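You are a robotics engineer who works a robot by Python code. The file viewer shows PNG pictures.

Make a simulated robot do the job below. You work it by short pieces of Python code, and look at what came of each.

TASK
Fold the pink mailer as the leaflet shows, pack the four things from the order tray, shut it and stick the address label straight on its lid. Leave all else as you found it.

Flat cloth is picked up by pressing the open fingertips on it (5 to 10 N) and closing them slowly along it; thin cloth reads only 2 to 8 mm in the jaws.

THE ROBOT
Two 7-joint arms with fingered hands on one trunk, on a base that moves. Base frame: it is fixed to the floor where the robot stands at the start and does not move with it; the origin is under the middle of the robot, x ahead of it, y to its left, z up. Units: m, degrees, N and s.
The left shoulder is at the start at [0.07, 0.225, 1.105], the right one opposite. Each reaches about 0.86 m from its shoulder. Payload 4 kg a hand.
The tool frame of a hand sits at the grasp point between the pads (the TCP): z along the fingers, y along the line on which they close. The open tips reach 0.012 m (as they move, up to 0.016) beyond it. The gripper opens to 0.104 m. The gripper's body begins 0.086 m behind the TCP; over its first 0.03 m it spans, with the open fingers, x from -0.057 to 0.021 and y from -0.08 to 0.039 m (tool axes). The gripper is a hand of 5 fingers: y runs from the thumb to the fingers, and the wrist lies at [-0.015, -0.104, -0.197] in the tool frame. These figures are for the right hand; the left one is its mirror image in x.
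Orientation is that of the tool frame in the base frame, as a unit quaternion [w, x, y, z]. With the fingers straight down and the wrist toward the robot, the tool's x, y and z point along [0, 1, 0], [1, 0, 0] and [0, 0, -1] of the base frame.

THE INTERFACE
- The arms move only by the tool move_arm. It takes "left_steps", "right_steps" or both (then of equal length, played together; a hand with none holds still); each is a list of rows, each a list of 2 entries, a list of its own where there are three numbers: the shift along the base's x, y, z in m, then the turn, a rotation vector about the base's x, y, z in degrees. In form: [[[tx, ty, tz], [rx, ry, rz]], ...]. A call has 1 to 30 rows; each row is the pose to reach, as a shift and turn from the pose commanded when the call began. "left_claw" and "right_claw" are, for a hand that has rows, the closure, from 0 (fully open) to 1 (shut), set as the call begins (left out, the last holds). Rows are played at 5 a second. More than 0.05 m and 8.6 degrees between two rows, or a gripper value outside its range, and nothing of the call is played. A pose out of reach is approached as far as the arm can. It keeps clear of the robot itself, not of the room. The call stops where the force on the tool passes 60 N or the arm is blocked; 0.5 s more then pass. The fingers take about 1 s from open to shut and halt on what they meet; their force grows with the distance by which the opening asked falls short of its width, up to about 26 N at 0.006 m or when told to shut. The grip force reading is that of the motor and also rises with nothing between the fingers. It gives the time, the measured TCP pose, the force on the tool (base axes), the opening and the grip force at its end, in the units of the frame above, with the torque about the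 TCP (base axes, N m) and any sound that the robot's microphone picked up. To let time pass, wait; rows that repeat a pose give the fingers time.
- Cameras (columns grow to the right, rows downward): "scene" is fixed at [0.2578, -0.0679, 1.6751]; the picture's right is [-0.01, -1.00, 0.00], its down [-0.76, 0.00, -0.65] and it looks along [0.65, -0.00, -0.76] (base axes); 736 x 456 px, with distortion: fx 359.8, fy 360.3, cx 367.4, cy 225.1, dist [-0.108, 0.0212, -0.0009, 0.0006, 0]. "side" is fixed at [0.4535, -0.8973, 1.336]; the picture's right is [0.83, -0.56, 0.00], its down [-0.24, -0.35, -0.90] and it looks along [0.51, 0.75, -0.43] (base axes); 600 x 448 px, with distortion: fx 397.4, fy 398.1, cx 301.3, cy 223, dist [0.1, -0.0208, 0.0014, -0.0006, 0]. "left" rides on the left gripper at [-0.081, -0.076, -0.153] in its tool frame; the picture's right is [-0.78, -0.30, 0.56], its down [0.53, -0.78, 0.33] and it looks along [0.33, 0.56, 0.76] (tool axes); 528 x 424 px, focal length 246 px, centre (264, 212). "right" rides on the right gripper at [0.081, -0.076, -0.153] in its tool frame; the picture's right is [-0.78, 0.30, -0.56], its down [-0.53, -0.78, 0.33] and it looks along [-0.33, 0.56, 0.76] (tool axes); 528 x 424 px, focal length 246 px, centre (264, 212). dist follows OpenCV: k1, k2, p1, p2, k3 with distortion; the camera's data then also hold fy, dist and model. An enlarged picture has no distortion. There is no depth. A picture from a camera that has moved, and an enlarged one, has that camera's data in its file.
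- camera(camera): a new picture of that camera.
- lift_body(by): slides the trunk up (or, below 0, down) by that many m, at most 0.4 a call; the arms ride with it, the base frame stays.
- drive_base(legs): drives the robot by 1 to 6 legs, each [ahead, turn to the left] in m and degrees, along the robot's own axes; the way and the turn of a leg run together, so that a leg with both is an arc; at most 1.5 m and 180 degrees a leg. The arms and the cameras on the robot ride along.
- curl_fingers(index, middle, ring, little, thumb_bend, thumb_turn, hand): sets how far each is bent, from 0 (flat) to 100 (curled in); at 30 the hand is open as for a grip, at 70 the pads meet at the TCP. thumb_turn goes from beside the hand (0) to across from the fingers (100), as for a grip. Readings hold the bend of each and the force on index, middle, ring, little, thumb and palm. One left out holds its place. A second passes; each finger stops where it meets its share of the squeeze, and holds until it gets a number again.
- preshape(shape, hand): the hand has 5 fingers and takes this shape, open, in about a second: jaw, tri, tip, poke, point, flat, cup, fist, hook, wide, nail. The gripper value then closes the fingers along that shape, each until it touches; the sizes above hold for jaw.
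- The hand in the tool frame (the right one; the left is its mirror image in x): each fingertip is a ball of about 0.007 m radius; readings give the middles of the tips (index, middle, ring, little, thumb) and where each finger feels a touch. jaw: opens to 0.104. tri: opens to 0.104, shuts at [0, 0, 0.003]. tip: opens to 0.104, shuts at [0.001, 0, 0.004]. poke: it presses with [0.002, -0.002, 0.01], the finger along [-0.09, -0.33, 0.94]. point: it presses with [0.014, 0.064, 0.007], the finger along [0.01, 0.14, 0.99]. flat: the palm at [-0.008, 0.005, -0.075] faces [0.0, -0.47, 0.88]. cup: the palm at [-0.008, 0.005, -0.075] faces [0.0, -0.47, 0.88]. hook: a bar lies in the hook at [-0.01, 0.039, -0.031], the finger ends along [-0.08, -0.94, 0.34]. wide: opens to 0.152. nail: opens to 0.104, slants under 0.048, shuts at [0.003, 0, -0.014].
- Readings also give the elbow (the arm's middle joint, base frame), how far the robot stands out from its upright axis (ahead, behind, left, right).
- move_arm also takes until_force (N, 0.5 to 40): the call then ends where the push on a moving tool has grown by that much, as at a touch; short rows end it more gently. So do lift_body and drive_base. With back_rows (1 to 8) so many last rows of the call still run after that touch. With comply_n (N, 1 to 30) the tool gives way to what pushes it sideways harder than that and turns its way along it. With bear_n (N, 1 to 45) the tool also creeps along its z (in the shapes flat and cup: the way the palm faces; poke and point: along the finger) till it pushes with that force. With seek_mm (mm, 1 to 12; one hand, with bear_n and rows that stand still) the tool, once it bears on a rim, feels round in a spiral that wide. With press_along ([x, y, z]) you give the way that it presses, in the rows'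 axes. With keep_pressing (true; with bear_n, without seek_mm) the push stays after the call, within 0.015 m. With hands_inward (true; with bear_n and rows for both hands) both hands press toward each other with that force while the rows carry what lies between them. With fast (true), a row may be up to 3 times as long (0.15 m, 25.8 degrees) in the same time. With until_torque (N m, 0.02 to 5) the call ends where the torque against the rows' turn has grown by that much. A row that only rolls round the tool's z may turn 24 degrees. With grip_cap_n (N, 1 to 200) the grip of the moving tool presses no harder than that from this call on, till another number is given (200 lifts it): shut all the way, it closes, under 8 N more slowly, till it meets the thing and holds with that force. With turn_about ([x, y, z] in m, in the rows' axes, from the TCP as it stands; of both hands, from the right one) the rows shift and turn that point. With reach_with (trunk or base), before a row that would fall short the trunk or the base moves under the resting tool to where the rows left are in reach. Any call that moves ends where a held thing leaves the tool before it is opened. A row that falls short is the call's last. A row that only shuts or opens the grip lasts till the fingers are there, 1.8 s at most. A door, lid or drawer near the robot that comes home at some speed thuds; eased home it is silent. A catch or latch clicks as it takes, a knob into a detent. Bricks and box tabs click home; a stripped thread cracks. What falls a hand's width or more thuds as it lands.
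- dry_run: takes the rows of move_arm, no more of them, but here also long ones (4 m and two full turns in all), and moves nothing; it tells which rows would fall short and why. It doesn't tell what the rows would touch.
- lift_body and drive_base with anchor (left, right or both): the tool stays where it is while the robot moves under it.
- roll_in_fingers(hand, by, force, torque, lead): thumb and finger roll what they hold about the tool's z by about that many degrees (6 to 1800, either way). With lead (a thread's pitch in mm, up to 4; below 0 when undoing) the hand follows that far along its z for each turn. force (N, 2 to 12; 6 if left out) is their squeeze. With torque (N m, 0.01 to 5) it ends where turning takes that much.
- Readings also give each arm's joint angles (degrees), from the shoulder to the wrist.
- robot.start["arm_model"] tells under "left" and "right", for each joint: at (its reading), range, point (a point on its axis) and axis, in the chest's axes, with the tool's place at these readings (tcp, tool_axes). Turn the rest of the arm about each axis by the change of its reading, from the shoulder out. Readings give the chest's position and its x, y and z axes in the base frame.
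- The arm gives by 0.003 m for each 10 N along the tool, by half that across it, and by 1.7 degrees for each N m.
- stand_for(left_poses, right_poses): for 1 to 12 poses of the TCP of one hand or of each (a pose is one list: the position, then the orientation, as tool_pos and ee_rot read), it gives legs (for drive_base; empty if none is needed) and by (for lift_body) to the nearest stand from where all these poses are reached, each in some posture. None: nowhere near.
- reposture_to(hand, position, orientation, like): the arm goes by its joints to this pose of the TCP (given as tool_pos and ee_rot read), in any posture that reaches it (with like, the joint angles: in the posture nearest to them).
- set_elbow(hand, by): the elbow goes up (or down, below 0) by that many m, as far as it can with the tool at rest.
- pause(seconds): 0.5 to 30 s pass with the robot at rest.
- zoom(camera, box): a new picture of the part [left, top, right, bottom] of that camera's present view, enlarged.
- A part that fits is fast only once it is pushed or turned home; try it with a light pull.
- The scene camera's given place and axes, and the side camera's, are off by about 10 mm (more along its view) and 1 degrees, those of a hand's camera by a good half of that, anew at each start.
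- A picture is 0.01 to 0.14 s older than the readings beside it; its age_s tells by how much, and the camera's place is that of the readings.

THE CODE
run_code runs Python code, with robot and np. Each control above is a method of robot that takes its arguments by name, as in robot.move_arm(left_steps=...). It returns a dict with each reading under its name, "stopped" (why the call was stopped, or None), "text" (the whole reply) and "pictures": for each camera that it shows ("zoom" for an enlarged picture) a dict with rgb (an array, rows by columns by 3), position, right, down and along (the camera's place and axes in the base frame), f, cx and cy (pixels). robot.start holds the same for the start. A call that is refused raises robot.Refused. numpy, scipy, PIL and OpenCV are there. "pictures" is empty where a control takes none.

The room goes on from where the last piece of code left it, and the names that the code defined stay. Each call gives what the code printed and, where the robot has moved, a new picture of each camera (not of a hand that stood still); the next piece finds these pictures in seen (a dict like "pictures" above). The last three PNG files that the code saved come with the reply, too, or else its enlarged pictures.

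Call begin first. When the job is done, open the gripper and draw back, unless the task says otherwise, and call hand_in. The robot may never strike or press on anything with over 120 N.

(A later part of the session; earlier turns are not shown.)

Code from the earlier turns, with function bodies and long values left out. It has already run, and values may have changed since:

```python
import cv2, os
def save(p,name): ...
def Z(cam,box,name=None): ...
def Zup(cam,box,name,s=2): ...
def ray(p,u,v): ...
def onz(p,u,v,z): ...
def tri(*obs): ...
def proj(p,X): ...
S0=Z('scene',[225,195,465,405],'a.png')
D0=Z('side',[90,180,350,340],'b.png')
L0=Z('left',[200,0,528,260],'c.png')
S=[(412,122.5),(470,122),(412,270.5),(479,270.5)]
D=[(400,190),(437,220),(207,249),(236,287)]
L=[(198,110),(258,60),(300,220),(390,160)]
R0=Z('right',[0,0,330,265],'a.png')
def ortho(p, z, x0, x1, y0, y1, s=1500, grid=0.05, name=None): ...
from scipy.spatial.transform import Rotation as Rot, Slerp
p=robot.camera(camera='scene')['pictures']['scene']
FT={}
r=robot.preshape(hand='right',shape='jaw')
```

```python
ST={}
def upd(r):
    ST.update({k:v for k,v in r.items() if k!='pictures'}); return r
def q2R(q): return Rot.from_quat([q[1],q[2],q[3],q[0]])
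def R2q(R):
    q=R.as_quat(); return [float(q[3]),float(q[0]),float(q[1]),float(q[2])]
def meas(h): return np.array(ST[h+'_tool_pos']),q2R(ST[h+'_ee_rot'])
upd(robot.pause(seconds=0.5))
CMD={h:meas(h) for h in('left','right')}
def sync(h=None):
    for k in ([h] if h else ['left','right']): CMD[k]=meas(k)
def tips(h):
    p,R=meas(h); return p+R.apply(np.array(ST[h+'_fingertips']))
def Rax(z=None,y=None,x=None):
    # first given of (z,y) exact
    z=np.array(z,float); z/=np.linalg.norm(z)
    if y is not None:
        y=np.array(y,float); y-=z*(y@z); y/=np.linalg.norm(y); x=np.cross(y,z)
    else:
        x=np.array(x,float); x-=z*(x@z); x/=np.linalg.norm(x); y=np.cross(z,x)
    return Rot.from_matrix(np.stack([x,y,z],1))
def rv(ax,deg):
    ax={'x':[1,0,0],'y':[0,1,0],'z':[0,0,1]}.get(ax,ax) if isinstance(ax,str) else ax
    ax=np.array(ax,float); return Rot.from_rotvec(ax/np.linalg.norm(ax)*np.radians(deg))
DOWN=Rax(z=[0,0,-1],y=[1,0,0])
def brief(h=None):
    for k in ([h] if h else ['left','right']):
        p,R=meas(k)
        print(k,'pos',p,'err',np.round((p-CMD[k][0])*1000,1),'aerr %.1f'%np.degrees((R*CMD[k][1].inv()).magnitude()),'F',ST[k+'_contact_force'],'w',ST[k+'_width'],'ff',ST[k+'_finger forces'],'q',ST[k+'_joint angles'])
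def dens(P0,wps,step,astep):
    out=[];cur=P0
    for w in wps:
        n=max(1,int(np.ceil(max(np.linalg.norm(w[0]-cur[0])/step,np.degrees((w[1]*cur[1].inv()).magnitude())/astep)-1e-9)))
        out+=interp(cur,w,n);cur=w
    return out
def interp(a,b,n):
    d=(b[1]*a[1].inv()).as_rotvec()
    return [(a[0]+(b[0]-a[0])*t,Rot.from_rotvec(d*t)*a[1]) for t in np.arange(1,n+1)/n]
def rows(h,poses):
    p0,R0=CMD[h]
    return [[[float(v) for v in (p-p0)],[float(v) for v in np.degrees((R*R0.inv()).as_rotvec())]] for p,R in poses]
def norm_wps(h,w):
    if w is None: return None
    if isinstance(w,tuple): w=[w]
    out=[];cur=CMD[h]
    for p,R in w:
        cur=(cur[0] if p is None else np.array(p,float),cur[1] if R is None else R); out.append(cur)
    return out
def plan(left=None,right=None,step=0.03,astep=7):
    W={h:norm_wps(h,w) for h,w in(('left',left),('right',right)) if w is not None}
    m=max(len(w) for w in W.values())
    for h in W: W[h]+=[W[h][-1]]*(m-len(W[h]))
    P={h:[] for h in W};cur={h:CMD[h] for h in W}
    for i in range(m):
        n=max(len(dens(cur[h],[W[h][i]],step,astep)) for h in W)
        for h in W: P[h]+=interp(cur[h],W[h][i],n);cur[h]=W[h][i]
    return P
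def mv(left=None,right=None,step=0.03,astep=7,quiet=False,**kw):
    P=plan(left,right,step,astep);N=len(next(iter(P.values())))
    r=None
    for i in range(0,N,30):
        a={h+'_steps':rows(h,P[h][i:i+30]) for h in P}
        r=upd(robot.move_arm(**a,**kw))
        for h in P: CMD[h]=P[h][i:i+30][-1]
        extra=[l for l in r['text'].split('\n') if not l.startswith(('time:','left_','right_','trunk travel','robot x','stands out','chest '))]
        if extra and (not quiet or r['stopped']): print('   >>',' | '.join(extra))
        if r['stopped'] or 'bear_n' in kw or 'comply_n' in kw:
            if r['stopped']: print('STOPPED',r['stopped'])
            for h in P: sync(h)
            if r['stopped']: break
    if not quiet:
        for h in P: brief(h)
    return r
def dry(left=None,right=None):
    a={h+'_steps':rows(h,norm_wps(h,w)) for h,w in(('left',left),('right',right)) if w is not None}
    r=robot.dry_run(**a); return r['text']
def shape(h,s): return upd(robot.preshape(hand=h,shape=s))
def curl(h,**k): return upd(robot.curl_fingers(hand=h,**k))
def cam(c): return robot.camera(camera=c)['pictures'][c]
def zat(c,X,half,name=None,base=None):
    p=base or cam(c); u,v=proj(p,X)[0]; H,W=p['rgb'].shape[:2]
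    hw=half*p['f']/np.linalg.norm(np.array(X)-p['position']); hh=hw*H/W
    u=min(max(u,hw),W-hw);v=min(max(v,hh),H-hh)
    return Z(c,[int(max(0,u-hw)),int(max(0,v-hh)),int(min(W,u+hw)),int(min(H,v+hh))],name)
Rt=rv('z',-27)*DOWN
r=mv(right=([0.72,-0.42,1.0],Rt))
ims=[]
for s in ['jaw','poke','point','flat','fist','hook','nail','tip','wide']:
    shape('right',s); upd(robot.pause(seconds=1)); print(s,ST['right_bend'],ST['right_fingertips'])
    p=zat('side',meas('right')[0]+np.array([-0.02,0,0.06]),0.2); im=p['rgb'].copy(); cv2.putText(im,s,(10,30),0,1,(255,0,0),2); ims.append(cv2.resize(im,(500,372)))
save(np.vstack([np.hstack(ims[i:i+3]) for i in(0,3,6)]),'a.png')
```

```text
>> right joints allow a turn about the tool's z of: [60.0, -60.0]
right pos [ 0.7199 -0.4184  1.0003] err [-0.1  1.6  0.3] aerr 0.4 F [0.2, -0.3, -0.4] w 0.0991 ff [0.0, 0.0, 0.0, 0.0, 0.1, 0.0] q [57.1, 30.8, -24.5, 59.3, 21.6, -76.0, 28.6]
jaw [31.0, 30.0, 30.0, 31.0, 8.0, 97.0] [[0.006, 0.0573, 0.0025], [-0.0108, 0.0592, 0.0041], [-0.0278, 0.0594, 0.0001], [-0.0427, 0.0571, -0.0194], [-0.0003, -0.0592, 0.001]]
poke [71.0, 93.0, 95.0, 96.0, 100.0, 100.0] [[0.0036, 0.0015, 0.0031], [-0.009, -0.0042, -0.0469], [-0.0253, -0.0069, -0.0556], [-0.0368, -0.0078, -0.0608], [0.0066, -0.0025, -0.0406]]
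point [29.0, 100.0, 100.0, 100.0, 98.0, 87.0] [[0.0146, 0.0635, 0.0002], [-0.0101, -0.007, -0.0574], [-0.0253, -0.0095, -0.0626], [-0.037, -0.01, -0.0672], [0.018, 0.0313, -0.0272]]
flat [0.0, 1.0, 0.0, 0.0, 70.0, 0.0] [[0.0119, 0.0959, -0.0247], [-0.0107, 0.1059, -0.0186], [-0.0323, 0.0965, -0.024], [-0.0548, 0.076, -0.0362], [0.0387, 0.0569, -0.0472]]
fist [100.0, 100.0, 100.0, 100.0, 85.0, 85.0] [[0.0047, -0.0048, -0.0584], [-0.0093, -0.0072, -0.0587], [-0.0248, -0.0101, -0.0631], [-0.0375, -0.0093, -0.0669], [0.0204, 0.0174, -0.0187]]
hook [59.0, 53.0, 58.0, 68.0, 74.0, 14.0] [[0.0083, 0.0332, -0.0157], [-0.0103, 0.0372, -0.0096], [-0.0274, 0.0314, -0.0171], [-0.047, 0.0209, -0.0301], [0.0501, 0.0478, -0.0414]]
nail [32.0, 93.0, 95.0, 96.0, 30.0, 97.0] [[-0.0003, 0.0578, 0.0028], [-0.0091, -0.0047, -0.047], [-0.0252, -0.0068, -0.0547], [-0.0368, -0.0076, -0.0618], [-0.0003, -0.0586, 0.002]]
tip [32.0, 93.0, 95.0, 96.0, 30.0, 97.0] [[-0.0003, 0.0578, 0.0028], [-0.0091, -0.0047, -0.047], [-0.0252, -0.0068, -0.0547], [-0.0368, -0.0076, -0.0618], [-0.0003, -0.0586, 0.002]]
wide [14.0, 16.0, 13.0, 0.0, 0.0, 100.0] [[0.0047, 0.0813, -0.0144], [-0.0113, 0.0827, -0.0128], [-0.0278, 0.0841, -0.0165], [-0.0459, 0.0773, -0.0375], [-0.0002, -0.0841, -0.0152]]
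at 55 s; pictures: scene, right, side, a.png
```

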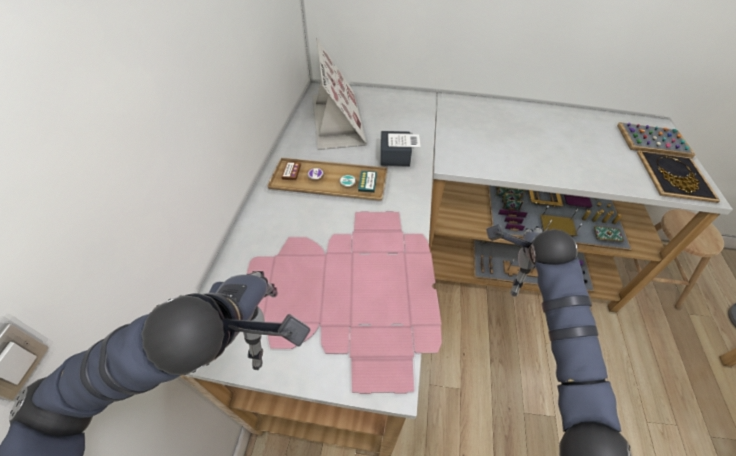

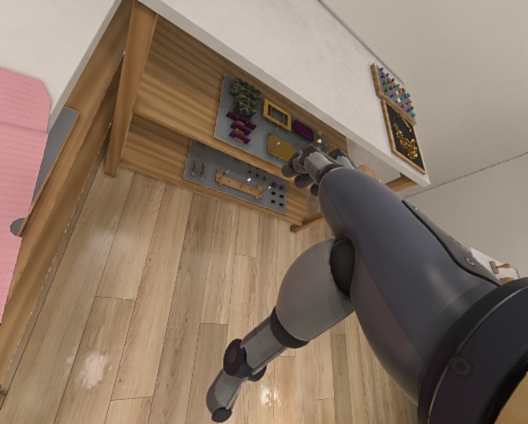

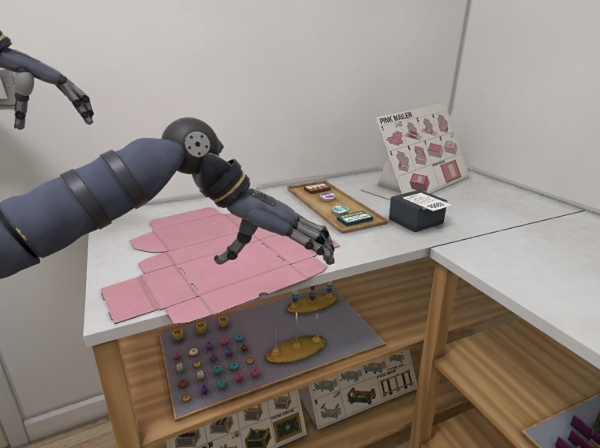

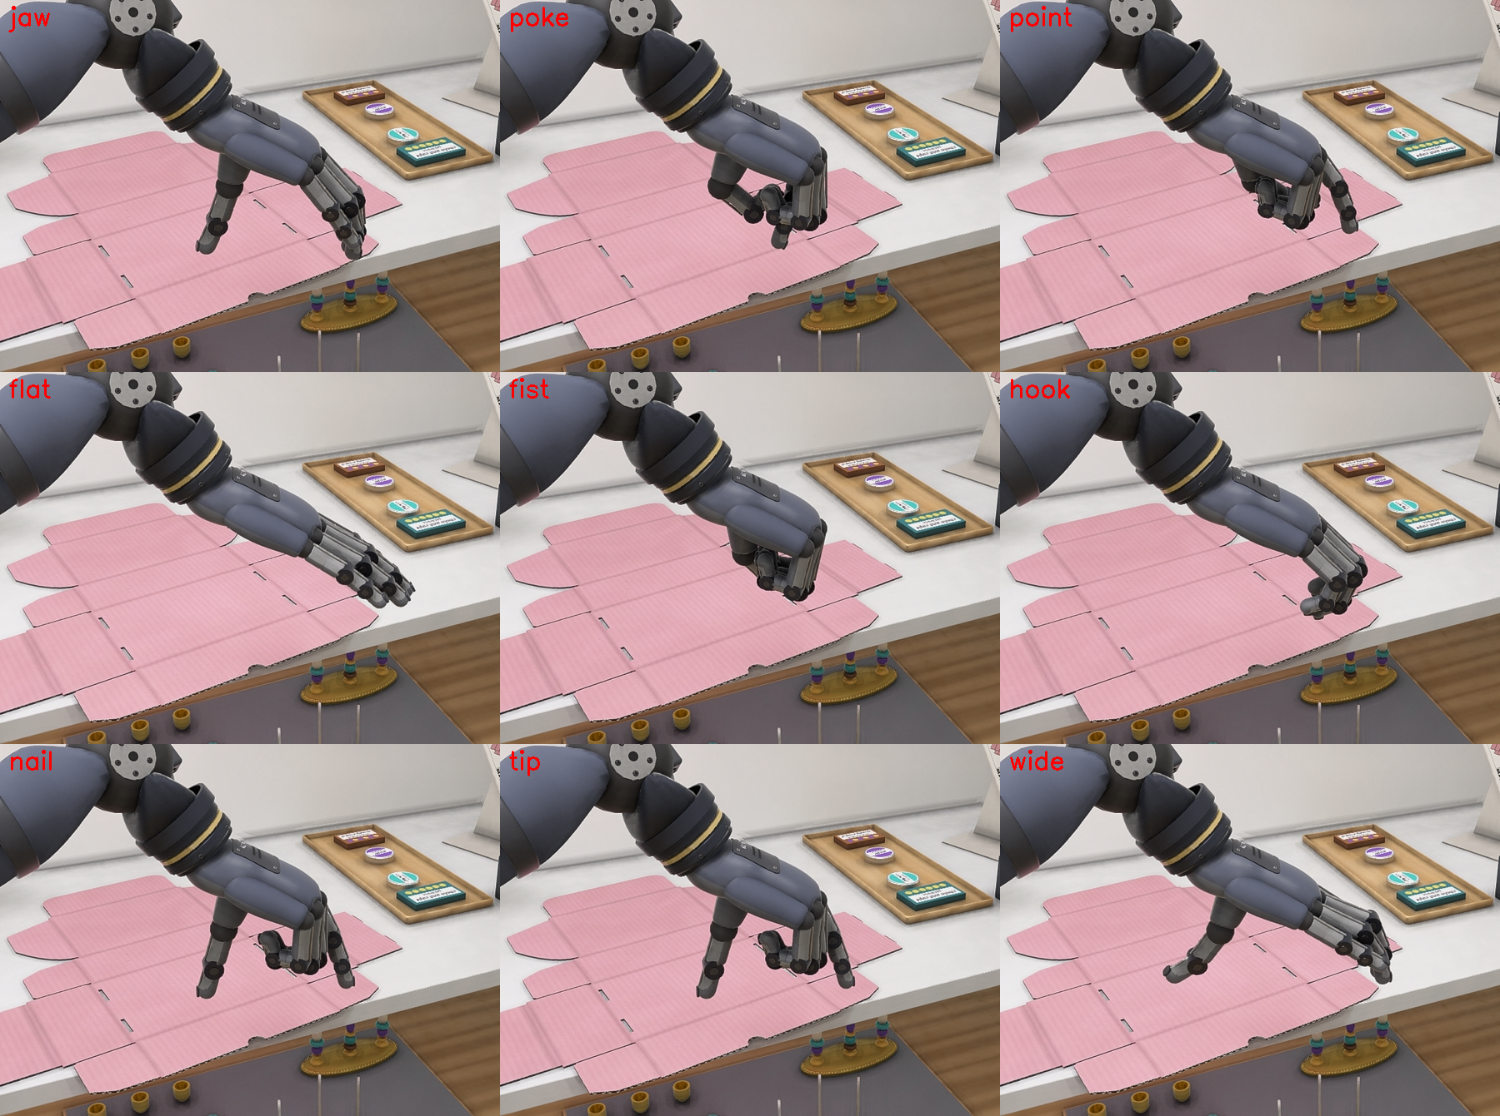

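```python
VIEWS=[]
def grab(h):
    upd(robot.pause(seconds=0.5))
    p=cam(h); p['tool']=meas(h); p['cam']=h; VIEWS.append(p); return p
shape('right','jaw')
Sfull=Z('scene',[225,195,465,405]); Sfull['cam']='scene'
mv(right=([0.55,-0.35,1.12],DOWN),quiet=True)
Dfull=Z('side',[90,180,350,340]); Dfull['cam']='side'
Sfull=Z('scene',[225,195,465,405]); Sfull['cam']='scene'
grab('left')
for pos,R in [([0.55,-0.35,1.12],DOWN),([0.66,-0.25,1.08],rv('z',35)*DOWN),([0.70,-0.2,1.05],rv('z',-20)*rv('y',15)*DOWN),([0.62,-0.12,1.05],rv('z',10)*rv('y',-10)*DOWN),([0.72,-0.33,1.02],rv('z',60)*DOWN)]:
    mv(right=(pos,R),quiet=True); grab('right')
mv(right=([0.55,-0.4,1.1],DOWN),quiet=True)
for pos,R in [([0.62,0.1,1.1],rv('z',-30)*DOWN),([0.70,0.05,1.05],rv('z',20)*rv('y',15)*DOWN),([0.62,-0.02,1.05],rv('z',-10)*rv('y',-10)*DOWN),([0.72,0.12,1.02],rv('z',-60)*DOWN)]:
    mv(left=(pos,R),quiet=True); grab('left')
mv(left=([0.5,0.15,1.12],DOWN))
ims=[cv2.resize(p['rgb'],(396,318)) for p in VIEWS]+[np.zeros((318,396,3),np.uint8)]*2
save(np.vstack([np.hstack(ims[i:i+4]) for i in(0,4,8)]),'a.png')
```

```text
>> left joints allow a turn about the tool's z of: [90.0, -160.0] | the left forearm leant on something, up to 23 N | stops so far: 1 | stopped in row 6 (left hand): the arm was blocked (forearm on something outside); the commanded pose is now the measured one
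STOPPED stopped in row 6 (left hand): the arm was blocked (forearm on something outside); the commanded pose is now the measured one
left pos [0.6296 0.1314 1.0612] err [0. 0. 0.] aerr 0.0 F [-0.5, 0.0, -0.7] w 0.1038 ff [0.1, 0.1, 0.1, 0.1, 0.0, 0.0] q [72.8, 37.7, -63.9, 89.7, 68.3, -68.4, 11.4]
at 83 s; pictures: scene, right, left, side, a.png
```

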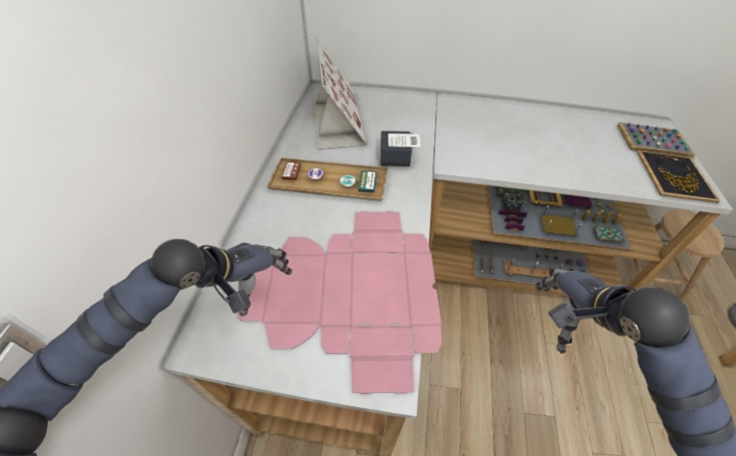

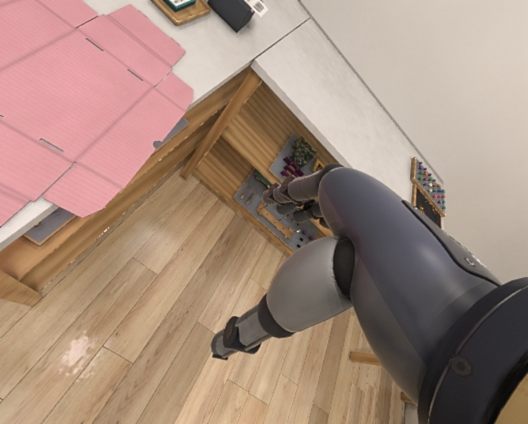

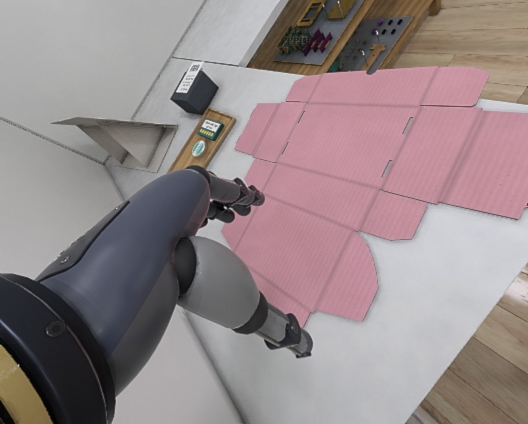

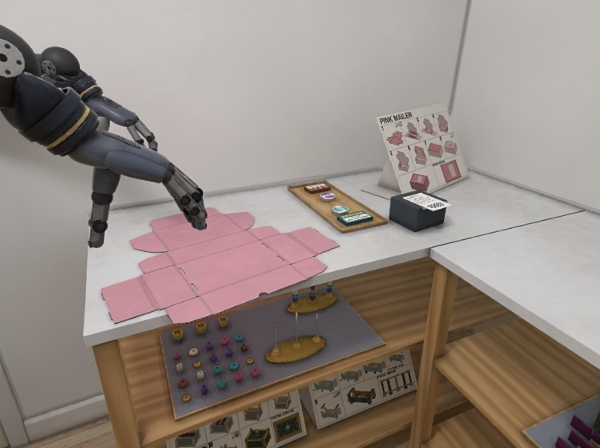

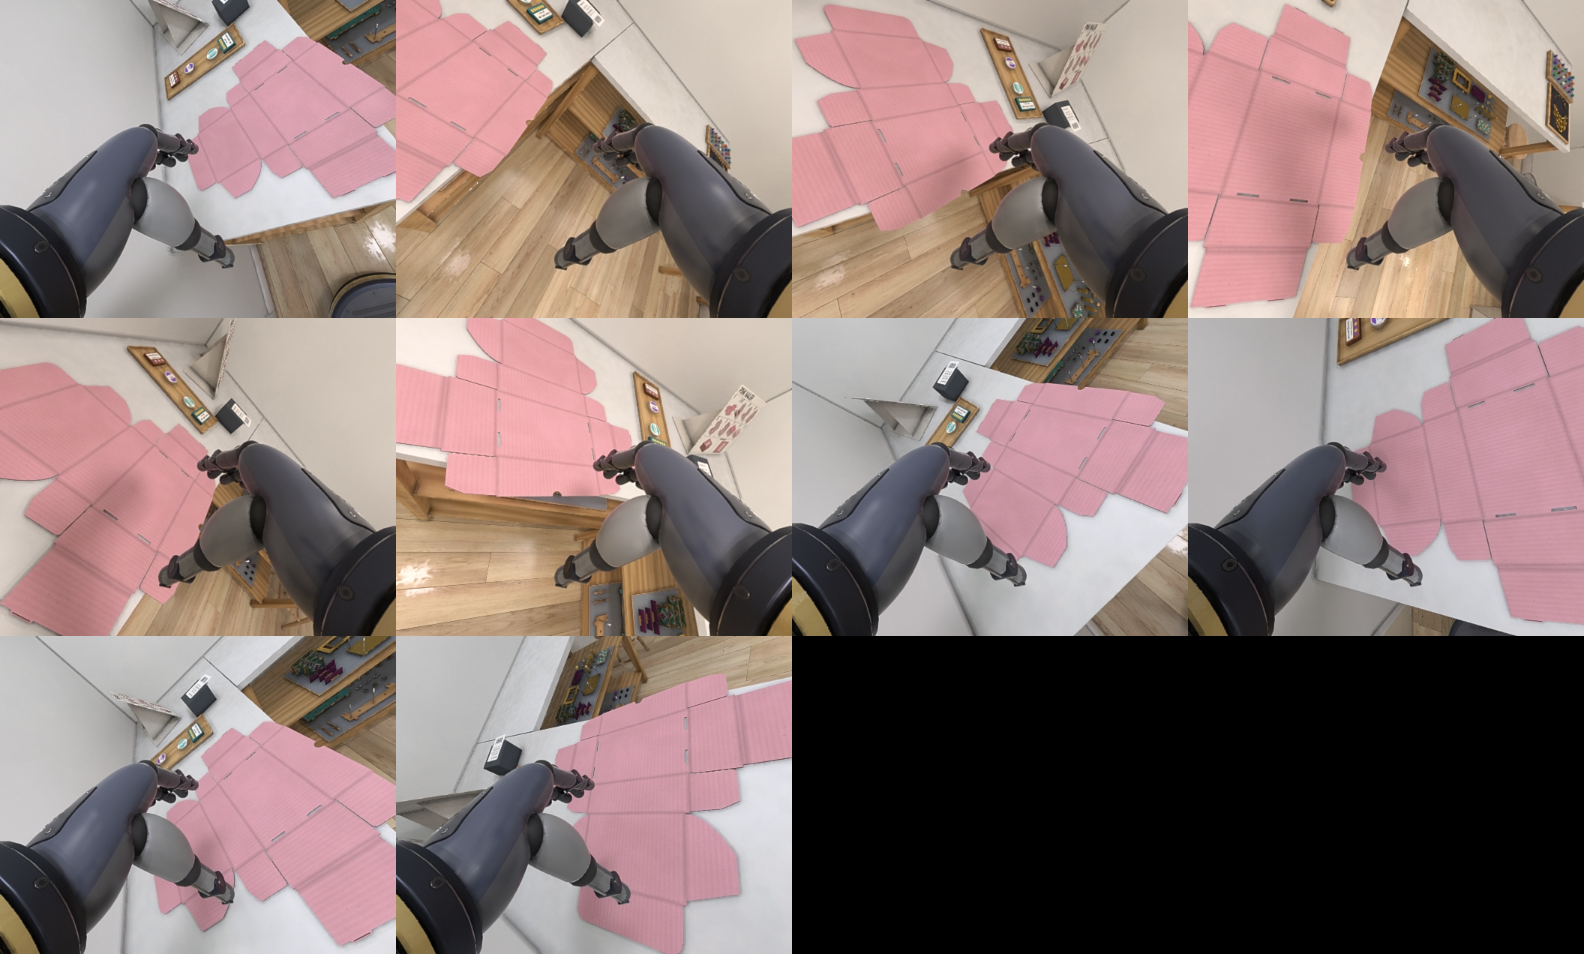

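```python
print(ST['left_elbow'],ST['stands out'])
sc0=robot.start['pictures']['scene']
o,d=ray(sc0,15,363)
a=onz(sc0,162,370,0.823);b=onz(sc0,311,80,0.823);print(a,b)
n=np.cross(b-a,[0,0,1]);t=((a-o)@n)/(d@n);print('switch',o+t*d)
print(tri((sc0,15,363),(robot.start['pictures']['side'],2,83)))
r=mv(left=([0.66,0.02,1.07],None),step=0.02); print(ST['left_elbow'])
r=upd(robot.set_elbow(hand='left',by=-0.08)); print(ST['left_elbow'],r['stopped'])
p=cam('scene')
save(cv2.resize(np.hstack([sc0['rgb'][300:420,0:100],p['rgb'][300:420,0:100]]),None,fx=5,fy=5,interpolation=cv2.INTER_CUBIC),'a.png')
Z('scene',[0,300,120,420],'b.png');
```

```text
[0.3367, 0.4111, 1.185] [0.71, 0.27, 0.49, 0.59]
[0.5349 0.4277 0.823 ] [1.9467 0.201  0.823 ]
switch [0.4142 0.4471 1.1895]
(array([0.4296, 0.4446, 1.1984]), [0.0174, 0.0174])
   >> left joints allow a turn about the tool's z of: [60.0, -110.0] | the left forearm leant on something, up to 6 N | stops so far: 1
left pos [0.661  0.0216 1.0705] err [1.  1.6 0.5] aerr 0.3 F [0.3, 0.4, -0.3] w 0.1038 ff [0.1, 0.1, 0.0, 0.0, 0.0, 0.1] q [77.0, 19.3, -66.2, 75.5, 62.6, -69.3, 15.5]
[0.3804, 0.318, 1.1921]
[0.3688, 0.2597, 1.1152] None
at 86 s; pictures: scene, left, side, a.png, b.png
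```

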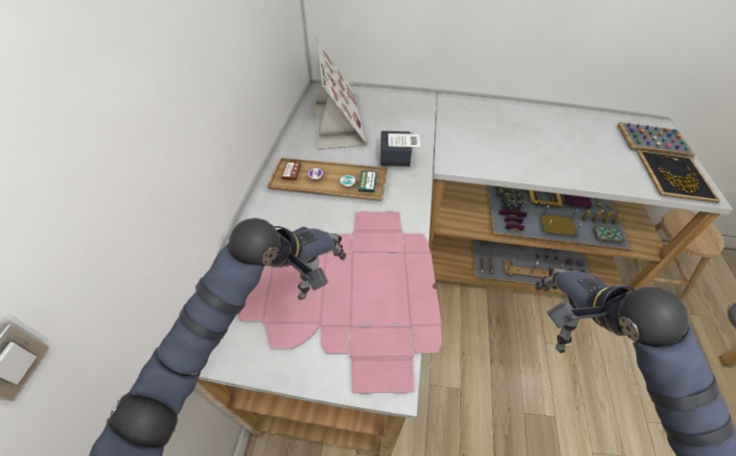

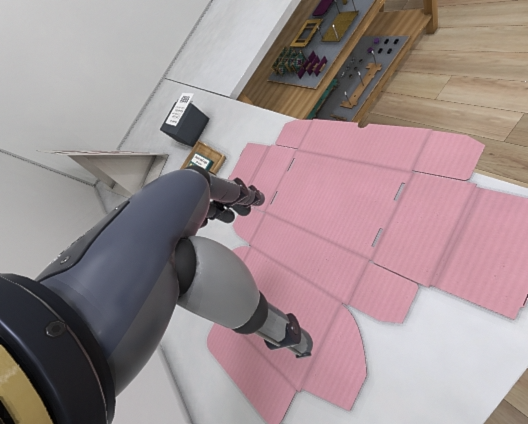

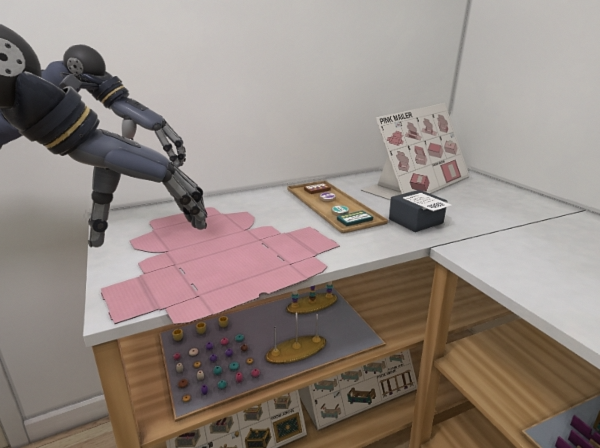

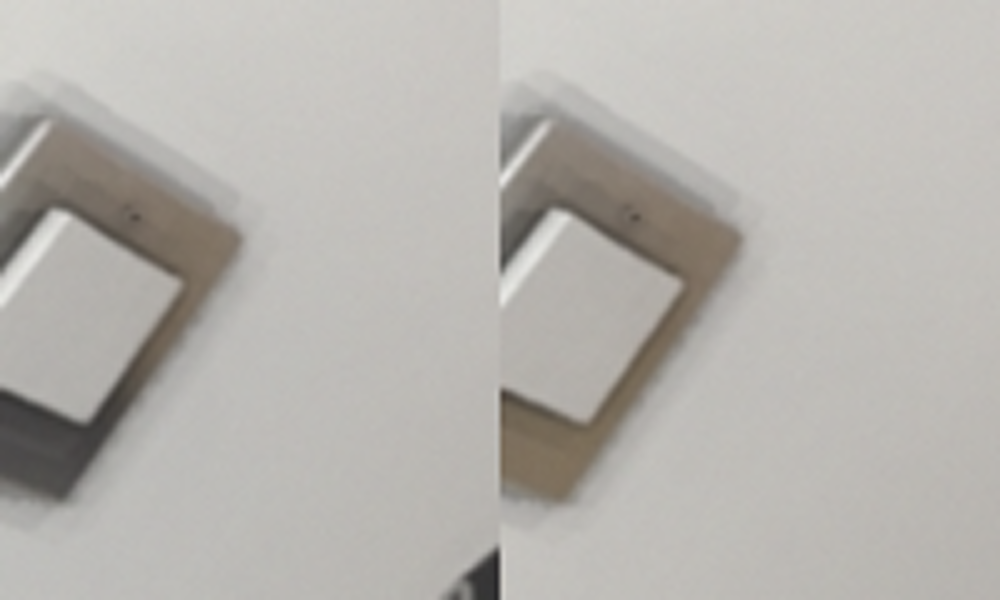

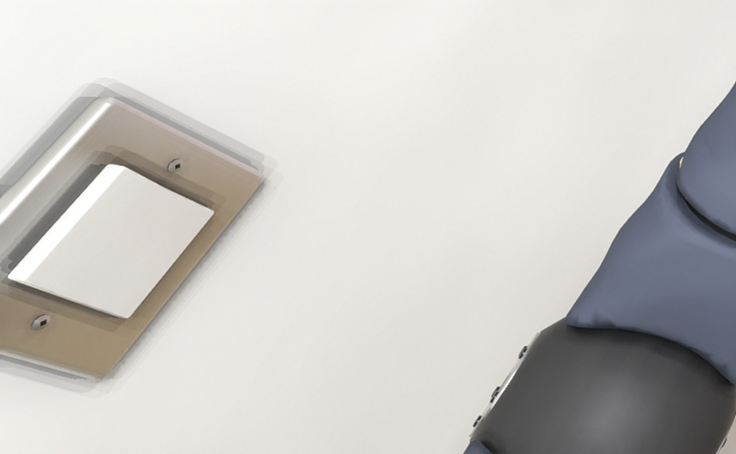

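```python
from scipy.optimize import least_squares
import copy
COR={c:np.zeros(6) for c in('scene','side','left','right')}
def fix(p,c=None,cor=None):
    c=c or p['cam']; k=(cor or COR)[c]; q=dict(p)
    M=np.stack([p['right'],p['down'],p['along']],1).astype(float)
    U,_,Vt=np.linalg.svd(M);M=U@Vt
    q['position']=np.array(p['position'])+M@k[:3]; M2=M@Rot.from_rotvec(k[3:]).as_matrix()
    q['right'],q['down'],q['along']=M2.T; q['cam']=c; q['raw']=p
    return q
def patch(p,X,half,s=2000):
    return ortho(p,X[2],X[0]-half,X[0]+half+1e-9,X[1]-half,X[1]+half+1e-9,s=s,grid=0)
def pk(im):
    f=im.astype(np.float32); return cv2.GaussianBlur((f[...,0]-f[...,1])/(f.sum(2)/3+20)*np.minimum(1,f[...,2]/(f[...,1]+1))**4*np.minimum(1,f[...,0]/160),(0,0),1.5)
FE=np.array([(0.884,-0.063),(0.884,-0.144),(0.661,-0.063),(0.661,-0.144),(1.049,-0.033),(1.049,-0.174),(0.493,-0.033),(0.493,-0.174),(0.958,0.033),(0.958,-0.24),(0.585,0.033),(0.585,-0.24),(0.947,0.17),(0.596,0.17),(0.868,0.266),(0.675,0.266),(0.874,0.196),(0.670,0.196),(0.772,-0.254),(0.962,-0.028),(0.962,-0.18),(0.58,-0.028),(0.58,-0.18),(0.89,0.05),(0.655,0.05)])
ALL=[Sfull,Dfull]+VIEWS
PTS=np.c_[FE,np.full(len(FE),0.826)]; z0=0.826
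for it in range(3):
    OBS=[];ref=fix(Sfull)
    for j,X in enumerate(PTS):
        X=np.array([X[0],X[1],z0]);T=pk(patch(ref,X,0.02))
        OBS.append((0,j,proj(ref,X)[0]))
        for i,p in enumerate(ALL[1:],1):
            q=fix(p);uv=proj(q,X)[0];H,W=p['rgb'].shape[:2]
            if not(15<uv[0]<W-15 and 15<uv[1]<H-15): continue
            m=0.02 if it==0 else 0.005
            I=pk(patch(q,X,0.02+m)); c=cv2.matchTemplate(I,T,cv2.TM_CCOEFF_NORMED); _,mx,_,l=cv2.minMaxLoc(c)
            if mx<0.85 or not(0<l[0]<c.shape[1]-1 and 0<l[1]<c.shape[0]-1): continue
            sx=l[0]+0.5*(c[l[1],l[0]-1]-c[l[1],l[0]+1])/(c[l[1],l[0]-1]-2*mx+c[l[1],l[0]+1]); sy=l[1]+0.5*(c[l[1]-1,l[0]]-c[l[1]+1,l[0]])/(c[l[1]-1,l[0]]-2*mx+c[l[1]+1,l[0]])
            Y=X+np.array([m-sy/2000,m-sx/2000,0]); OBS.append((i,j,proj(q,Y)[0]))
    names=['scene','side','left','right']
    def res(v):
        cor={c:v[6*k:6*k+6] for k,c in enumerate(names)};P=np.c_[v[25:].reshape(-1,2),np.full(len(FE),v[24])]
        Q=[fix(p,cor=cor) for p in ALL];U=[proj(q,P) for q in Q]
        e=[(U[i][j]-uv)*np.linalg.norm(P[j]-Q[i]['position'])/Q[i]['f']/0.0007 for i,j,uv in OBS]
        pr=[cor[c]/np.array([.01]*3+[.017]*3)/(1 if c in('scene','side') else .55) for c in names]
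        return np.concatenate(e+pr)
    v=np.concatenate([COR[c] for c in names]+[[z0],PTS[:,:2].ravel()])
    s=least_squares(res,v,loss='soft_l1',x_scale=0.01);v=s.x
    COR={c:v[6*k:6*k+6] for k,c in enumerate(names)};z0=v[24];PTS=np.c_[v[25:].reshape(-1,2),np.full(len(FE),z0)]
    print(len(OBS),'med err mm',np.median(np.abs(s.fun[:2*len(OBS)]))*0.7,'z',z0,{c:(np.round(COR[c][:3]*1000,1),np.round(np.degrees(COR[c][3:]),2)) for c in names})
print(np.bincount([o[0] for o in OBS]))
ortho(fix(Sfull),z0,0.46,1.10,-0.30,0.30,s=2000,name='a.png');
```

```text
222 med err mm 0.4618528277929136 z 0.8220383937500051 {'scene': (array([-3.4, -7.1,  7.1]), array([-0.05,  0.11, -0.16])), 'side': (array([-0.7,  6.6,  2.8]), array([ 0.13, -0.16, -0.04])), 'left': (array([-7.5, -3.8,  0.4]), array([-0.49,  0.05, -0.16])), 'right': (array([ 4.9, -4.1,  0.9]), array([-0.65,  0.68, -0.38]))}
217 med err mm 0.4275953795540055 z 0.8222282882058197 {'scene': (array([-3. , -5.9,  7.4]), array([ 0.02,  0.09, -0.18])), 'side': (array([-0.2,  6.3,  2.5]), array([ 0.13, -0.18, -0.05])), 'left': (array([-7.6, -4. ,  0.2]), array([-0.5 ,  0.05, -0.18])), 'right': (array([ 4.9, -4. ,  0.7]), array([-0.63,  0.69, -0.39]))}
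218 med err mm 0.4191656846414267 z 0.8222459536913083 {'scene': (array([-3. , -6. ,  7.4]), array([ 0.02,  0.09, -0.18])), 'side': (array([-0.5,  6.4,  2.6]), array([ 0.14, -0.17, -0.05])), 'left': (array([-7.6, -4. ,  0.2]), array([-0.51,  0.05, -0.18])), 'right': (array([ 5. , -4. ,  0.7]), array([-0.63,  0.68, -0.38]))}
[25 23 20 15 17 15 18 18 19 15 17 16]
at 86 s; pictures: a.png
```

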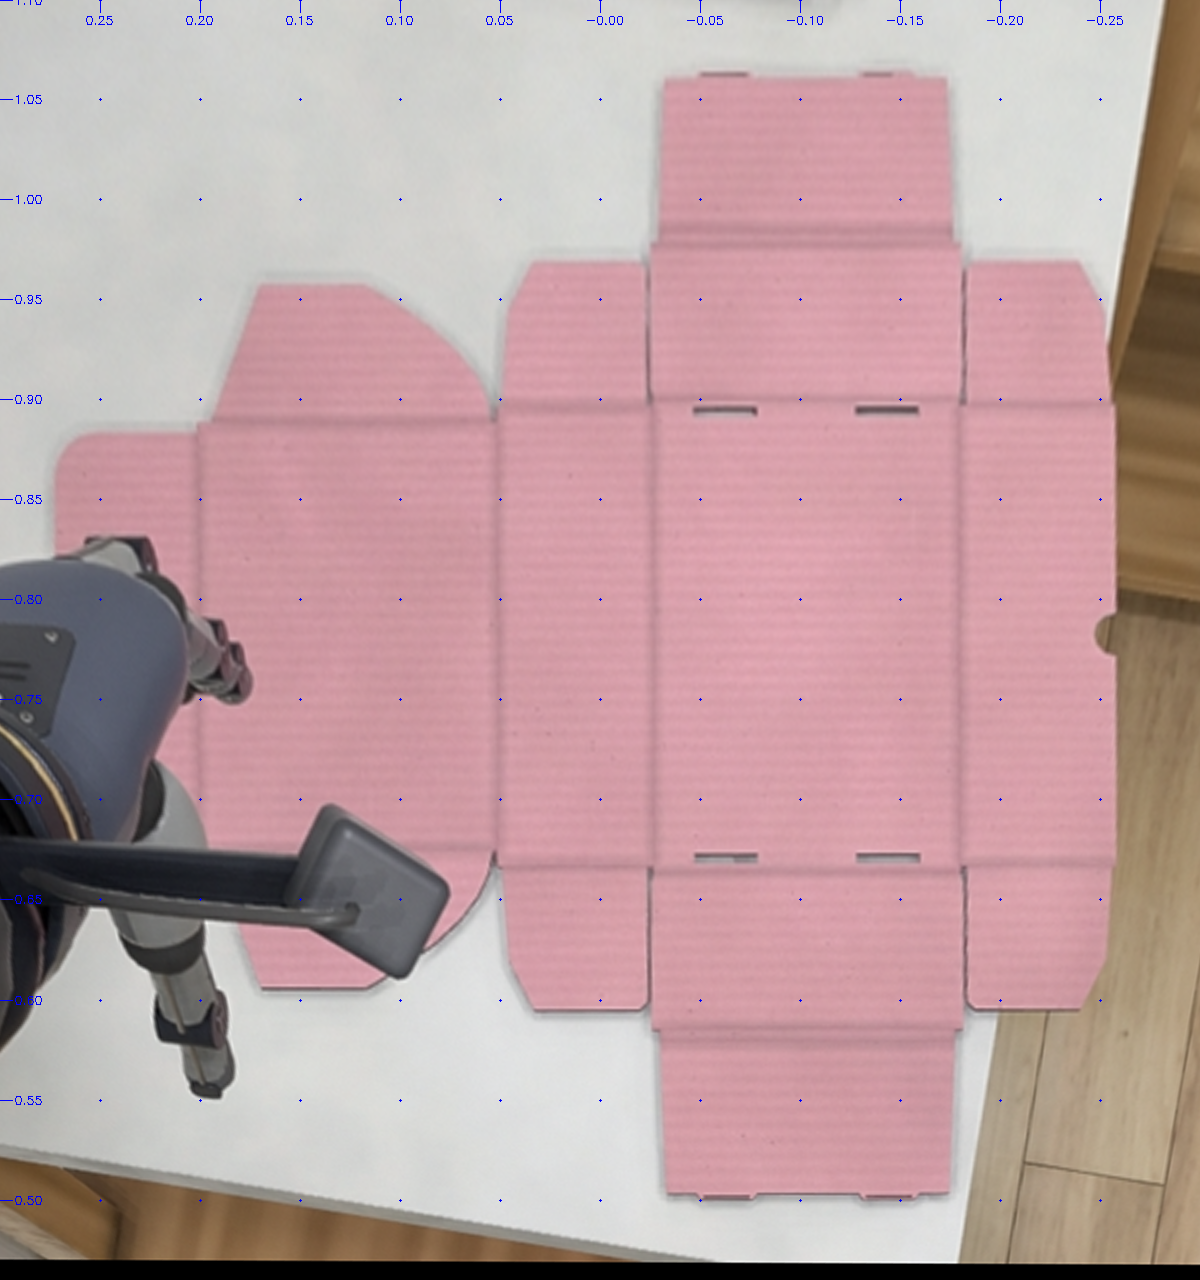

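```python
_Z=Z
def Z(c,box,name=None):
    p=fix(robot.zoom(camera=c,box=list(box))['pictures']['zoom'],c)
    if name: save(p,name)
    return p
def cam(c): return fix(robot.camera(camera=c)['pictures'][c],c)
def base_pose():
    x,y,h=ST['robot x, y, heading']; return np.array([x,y,0.]),rv('z',h)
def drive(legs,**k):
    r=upd(robot.drive_base(legs=legs,**k)); sync(); print('base',r['robot x, y, heading'],r['stopped'],r['stands out']); return r
def lift(by,**k):
    r=upd(robot.lift_body(by=by,**k)); sync(); print('chest',r['chest position'],r['stopped']); return r
FW=rv('y',-35)*DOWN
print(dry(left=([0.58,0.1,1.15],FW),right=([0.55,-0.2,1.15],FW)))
mv(left=([0.58,0.10,1.15],FW),right=([0.55,-0.22,1.15],FW)); print(ST['left_elbow'],ST['stands out'])
drive([[0,-80]])
```

```text
every row is in reach
left fingertips at the last pose, as now bent (base frame): [[0.629, 0.095, 1.181], [0.631, 0.112, 1.18], [0.629, 0.129, 1.184], [0.616, 0.144, 1.198], [0.533, 0.101, 1.115]]
right fingertips at the last pose, as now bent (base frame): [[0.598, -0.19, 1.184], [0.598, -0.207, 1.183], [0.596, -0.224, 1.186], [0.583, -0.239, 1.2], [0.5, -0.195, 1.116]]
   >> left joints allow a turn about the tool's z of: [250.0, -60.0] | right joints allow a turn about the tool's z of: [80.0, -250.0] | stops so far: 1
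left pos [0.5804 0.1008 1.149 ] err [ 0.4  0.8 -1. ] aerr 0.5 F [-0.5, 0.5, -0.1] w 0.1038 ff [0.0, 0.0, 0.0, 0.1, 0.0, 0.1] q [44.1, 20.8, -38.8, 125.4, -2.5, -91.2, 43.4]
right pos [ 0.5481 -0.2136  1.1516] err [-1.9  6.4  1.6] aerr 0.8 F [0.0, 0.2, -0.5] w 0.0992 ff [0.0, 0.0, 0.0, 0.0, 0.2, 0.1] q [37.3, 44.8, -28.0, 135.6, 14.1, -83.3, 48.6]
[0.3038, 0.3338, 1.042] [0.64, 0.27, 0.404, 0.527]
base [-0.0001, -0.0057, -79.2] None [0.64, 0.27, 0.405, 0.527]
at 92 s; pictures: scene, right, left, side
```

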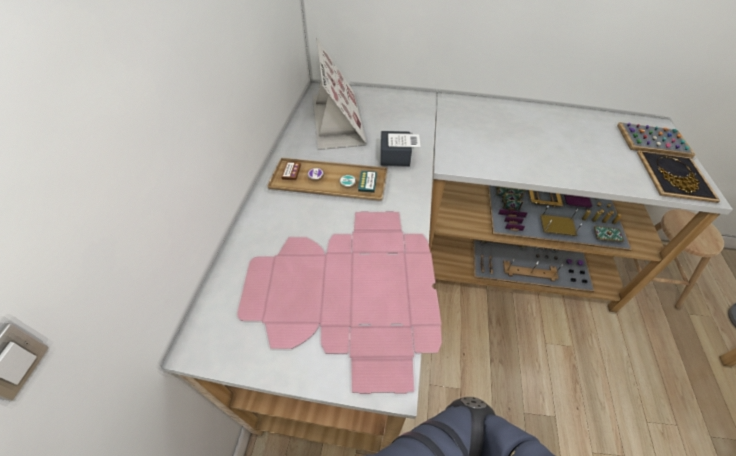

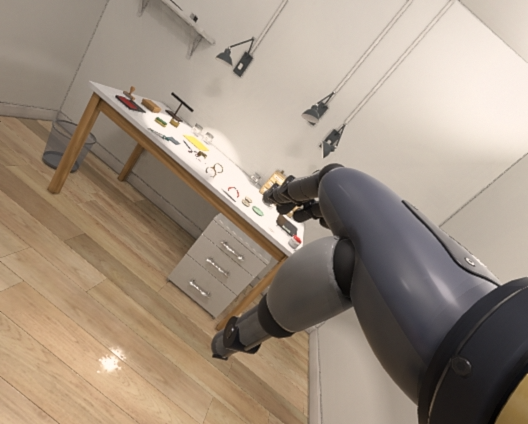

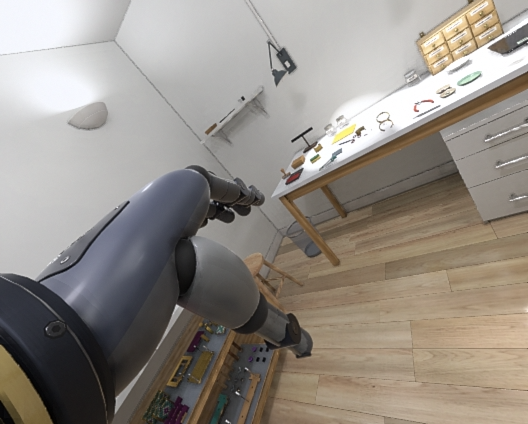

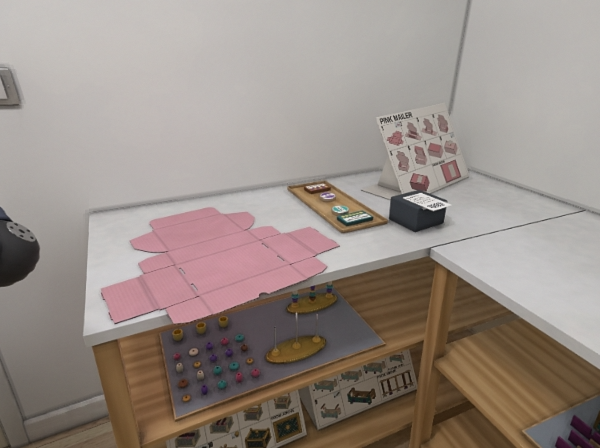

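```python
REF={'scene':cam('scene'),'side':cam('side')}
TS=Z('scene',[265,135,395,215]);TD=Z('side',[283,168,393,250]);PS=Z('scene',[362,115,442,175]);PD=Z('side',[380,180,460,240])
def pad(im,H,W):
    o=np.zeros((H,W,3),np.uint8);o[:im.shape[0],:im.shape[1]]=im;return o
def cat(ps,name='a.png',cols=2):
    ims=[p['rgb'] if isinstance(p,dict) else p for p in ps];H=max(i.shape[0] for i in ims);W=max(i.shape[1] for i in ims)
    ims=[pad(i,H,W) for i in ims]
    while len(ims)%cols: ims.append(np.zeros((H,W,3),np.uint8))
    save(np.vstack([np.hstack(ims[i:i+cols]) for i in range(0,len(ims),cols)]),name)
save(TD,'a.png');save(PD,'b.png');save(Z('side',[95,265,215,345]),'c.png')
```

```text
at 92 s; pictures: a.png, b.png, c.png
```

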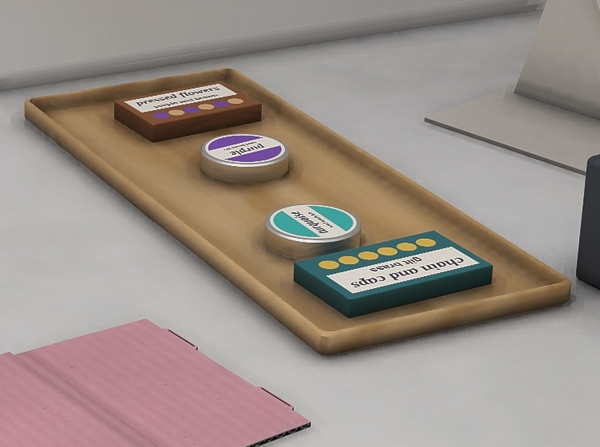

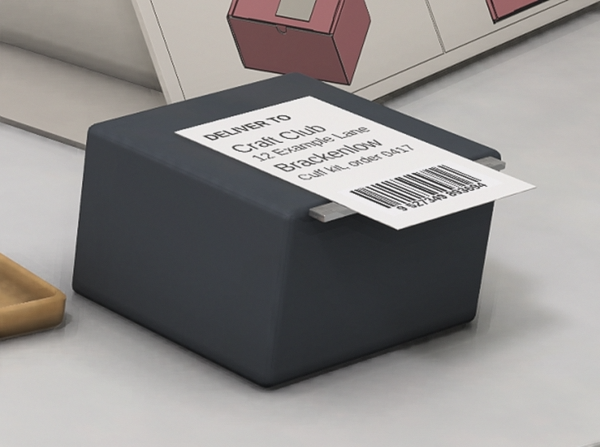

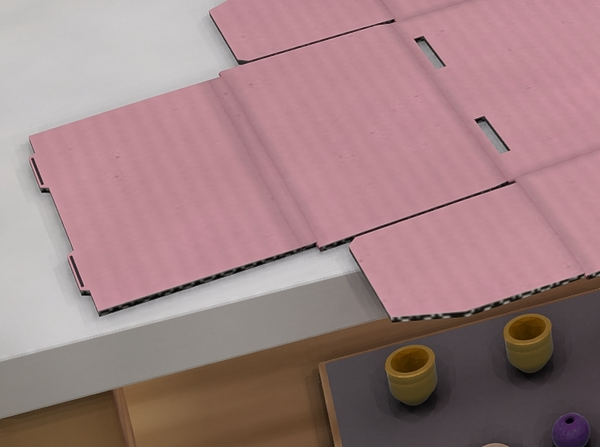

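```python
drive([[0.69,0],[0,79.2]])
x,y,h=ST['robot x, y, heading']
a=np.degrees(np.arctan2(-0.68-y,0.78-x));d=np.hypot(-0.68-y,0.78-x)
drive([[0,float(a-h)],[float(d),0]])
x,y,h=ST['robot x, y, heading']
drive([[0,90-h]]);brief()
```

```text
base [0.13, -0.6808, 0.2] None [0.64, 0.27, 0.404, 0.527]
base [0.7901, -0.6869, -1.3] None [0.64, 0.27, 0.404, 0.527]
base [0.7926, -0.6904, 89.0] None [0.64, 0.27, 0.405, 0.526]
left pos [ 0.698  -0.1052  1.1504] err [0. 0. 0.] aerr 0.0 F [-0.2, 0.8, 0.1] w 0.1038 ff [0.0, 0.1, 0.0, 0.0, 0.0, 0.0] q [44.1, 20.7, -38.7, 125.4, -2.4, -91.1, 43.2]
right pos [ 1.0117 -0.1436  1.1517] err [0. 0. 0.] aerr 0.0 F [-1.0, -0.3, -0.3] w 0.0992 ff [0.0, 0.0, 0.0, 0.0, 0.0, 0.0] q [36.9, 44.7, -28.0, 135.7, 13.3, -82.8, 48.6]
at 107 s; pictures: scene, right, left, side
```

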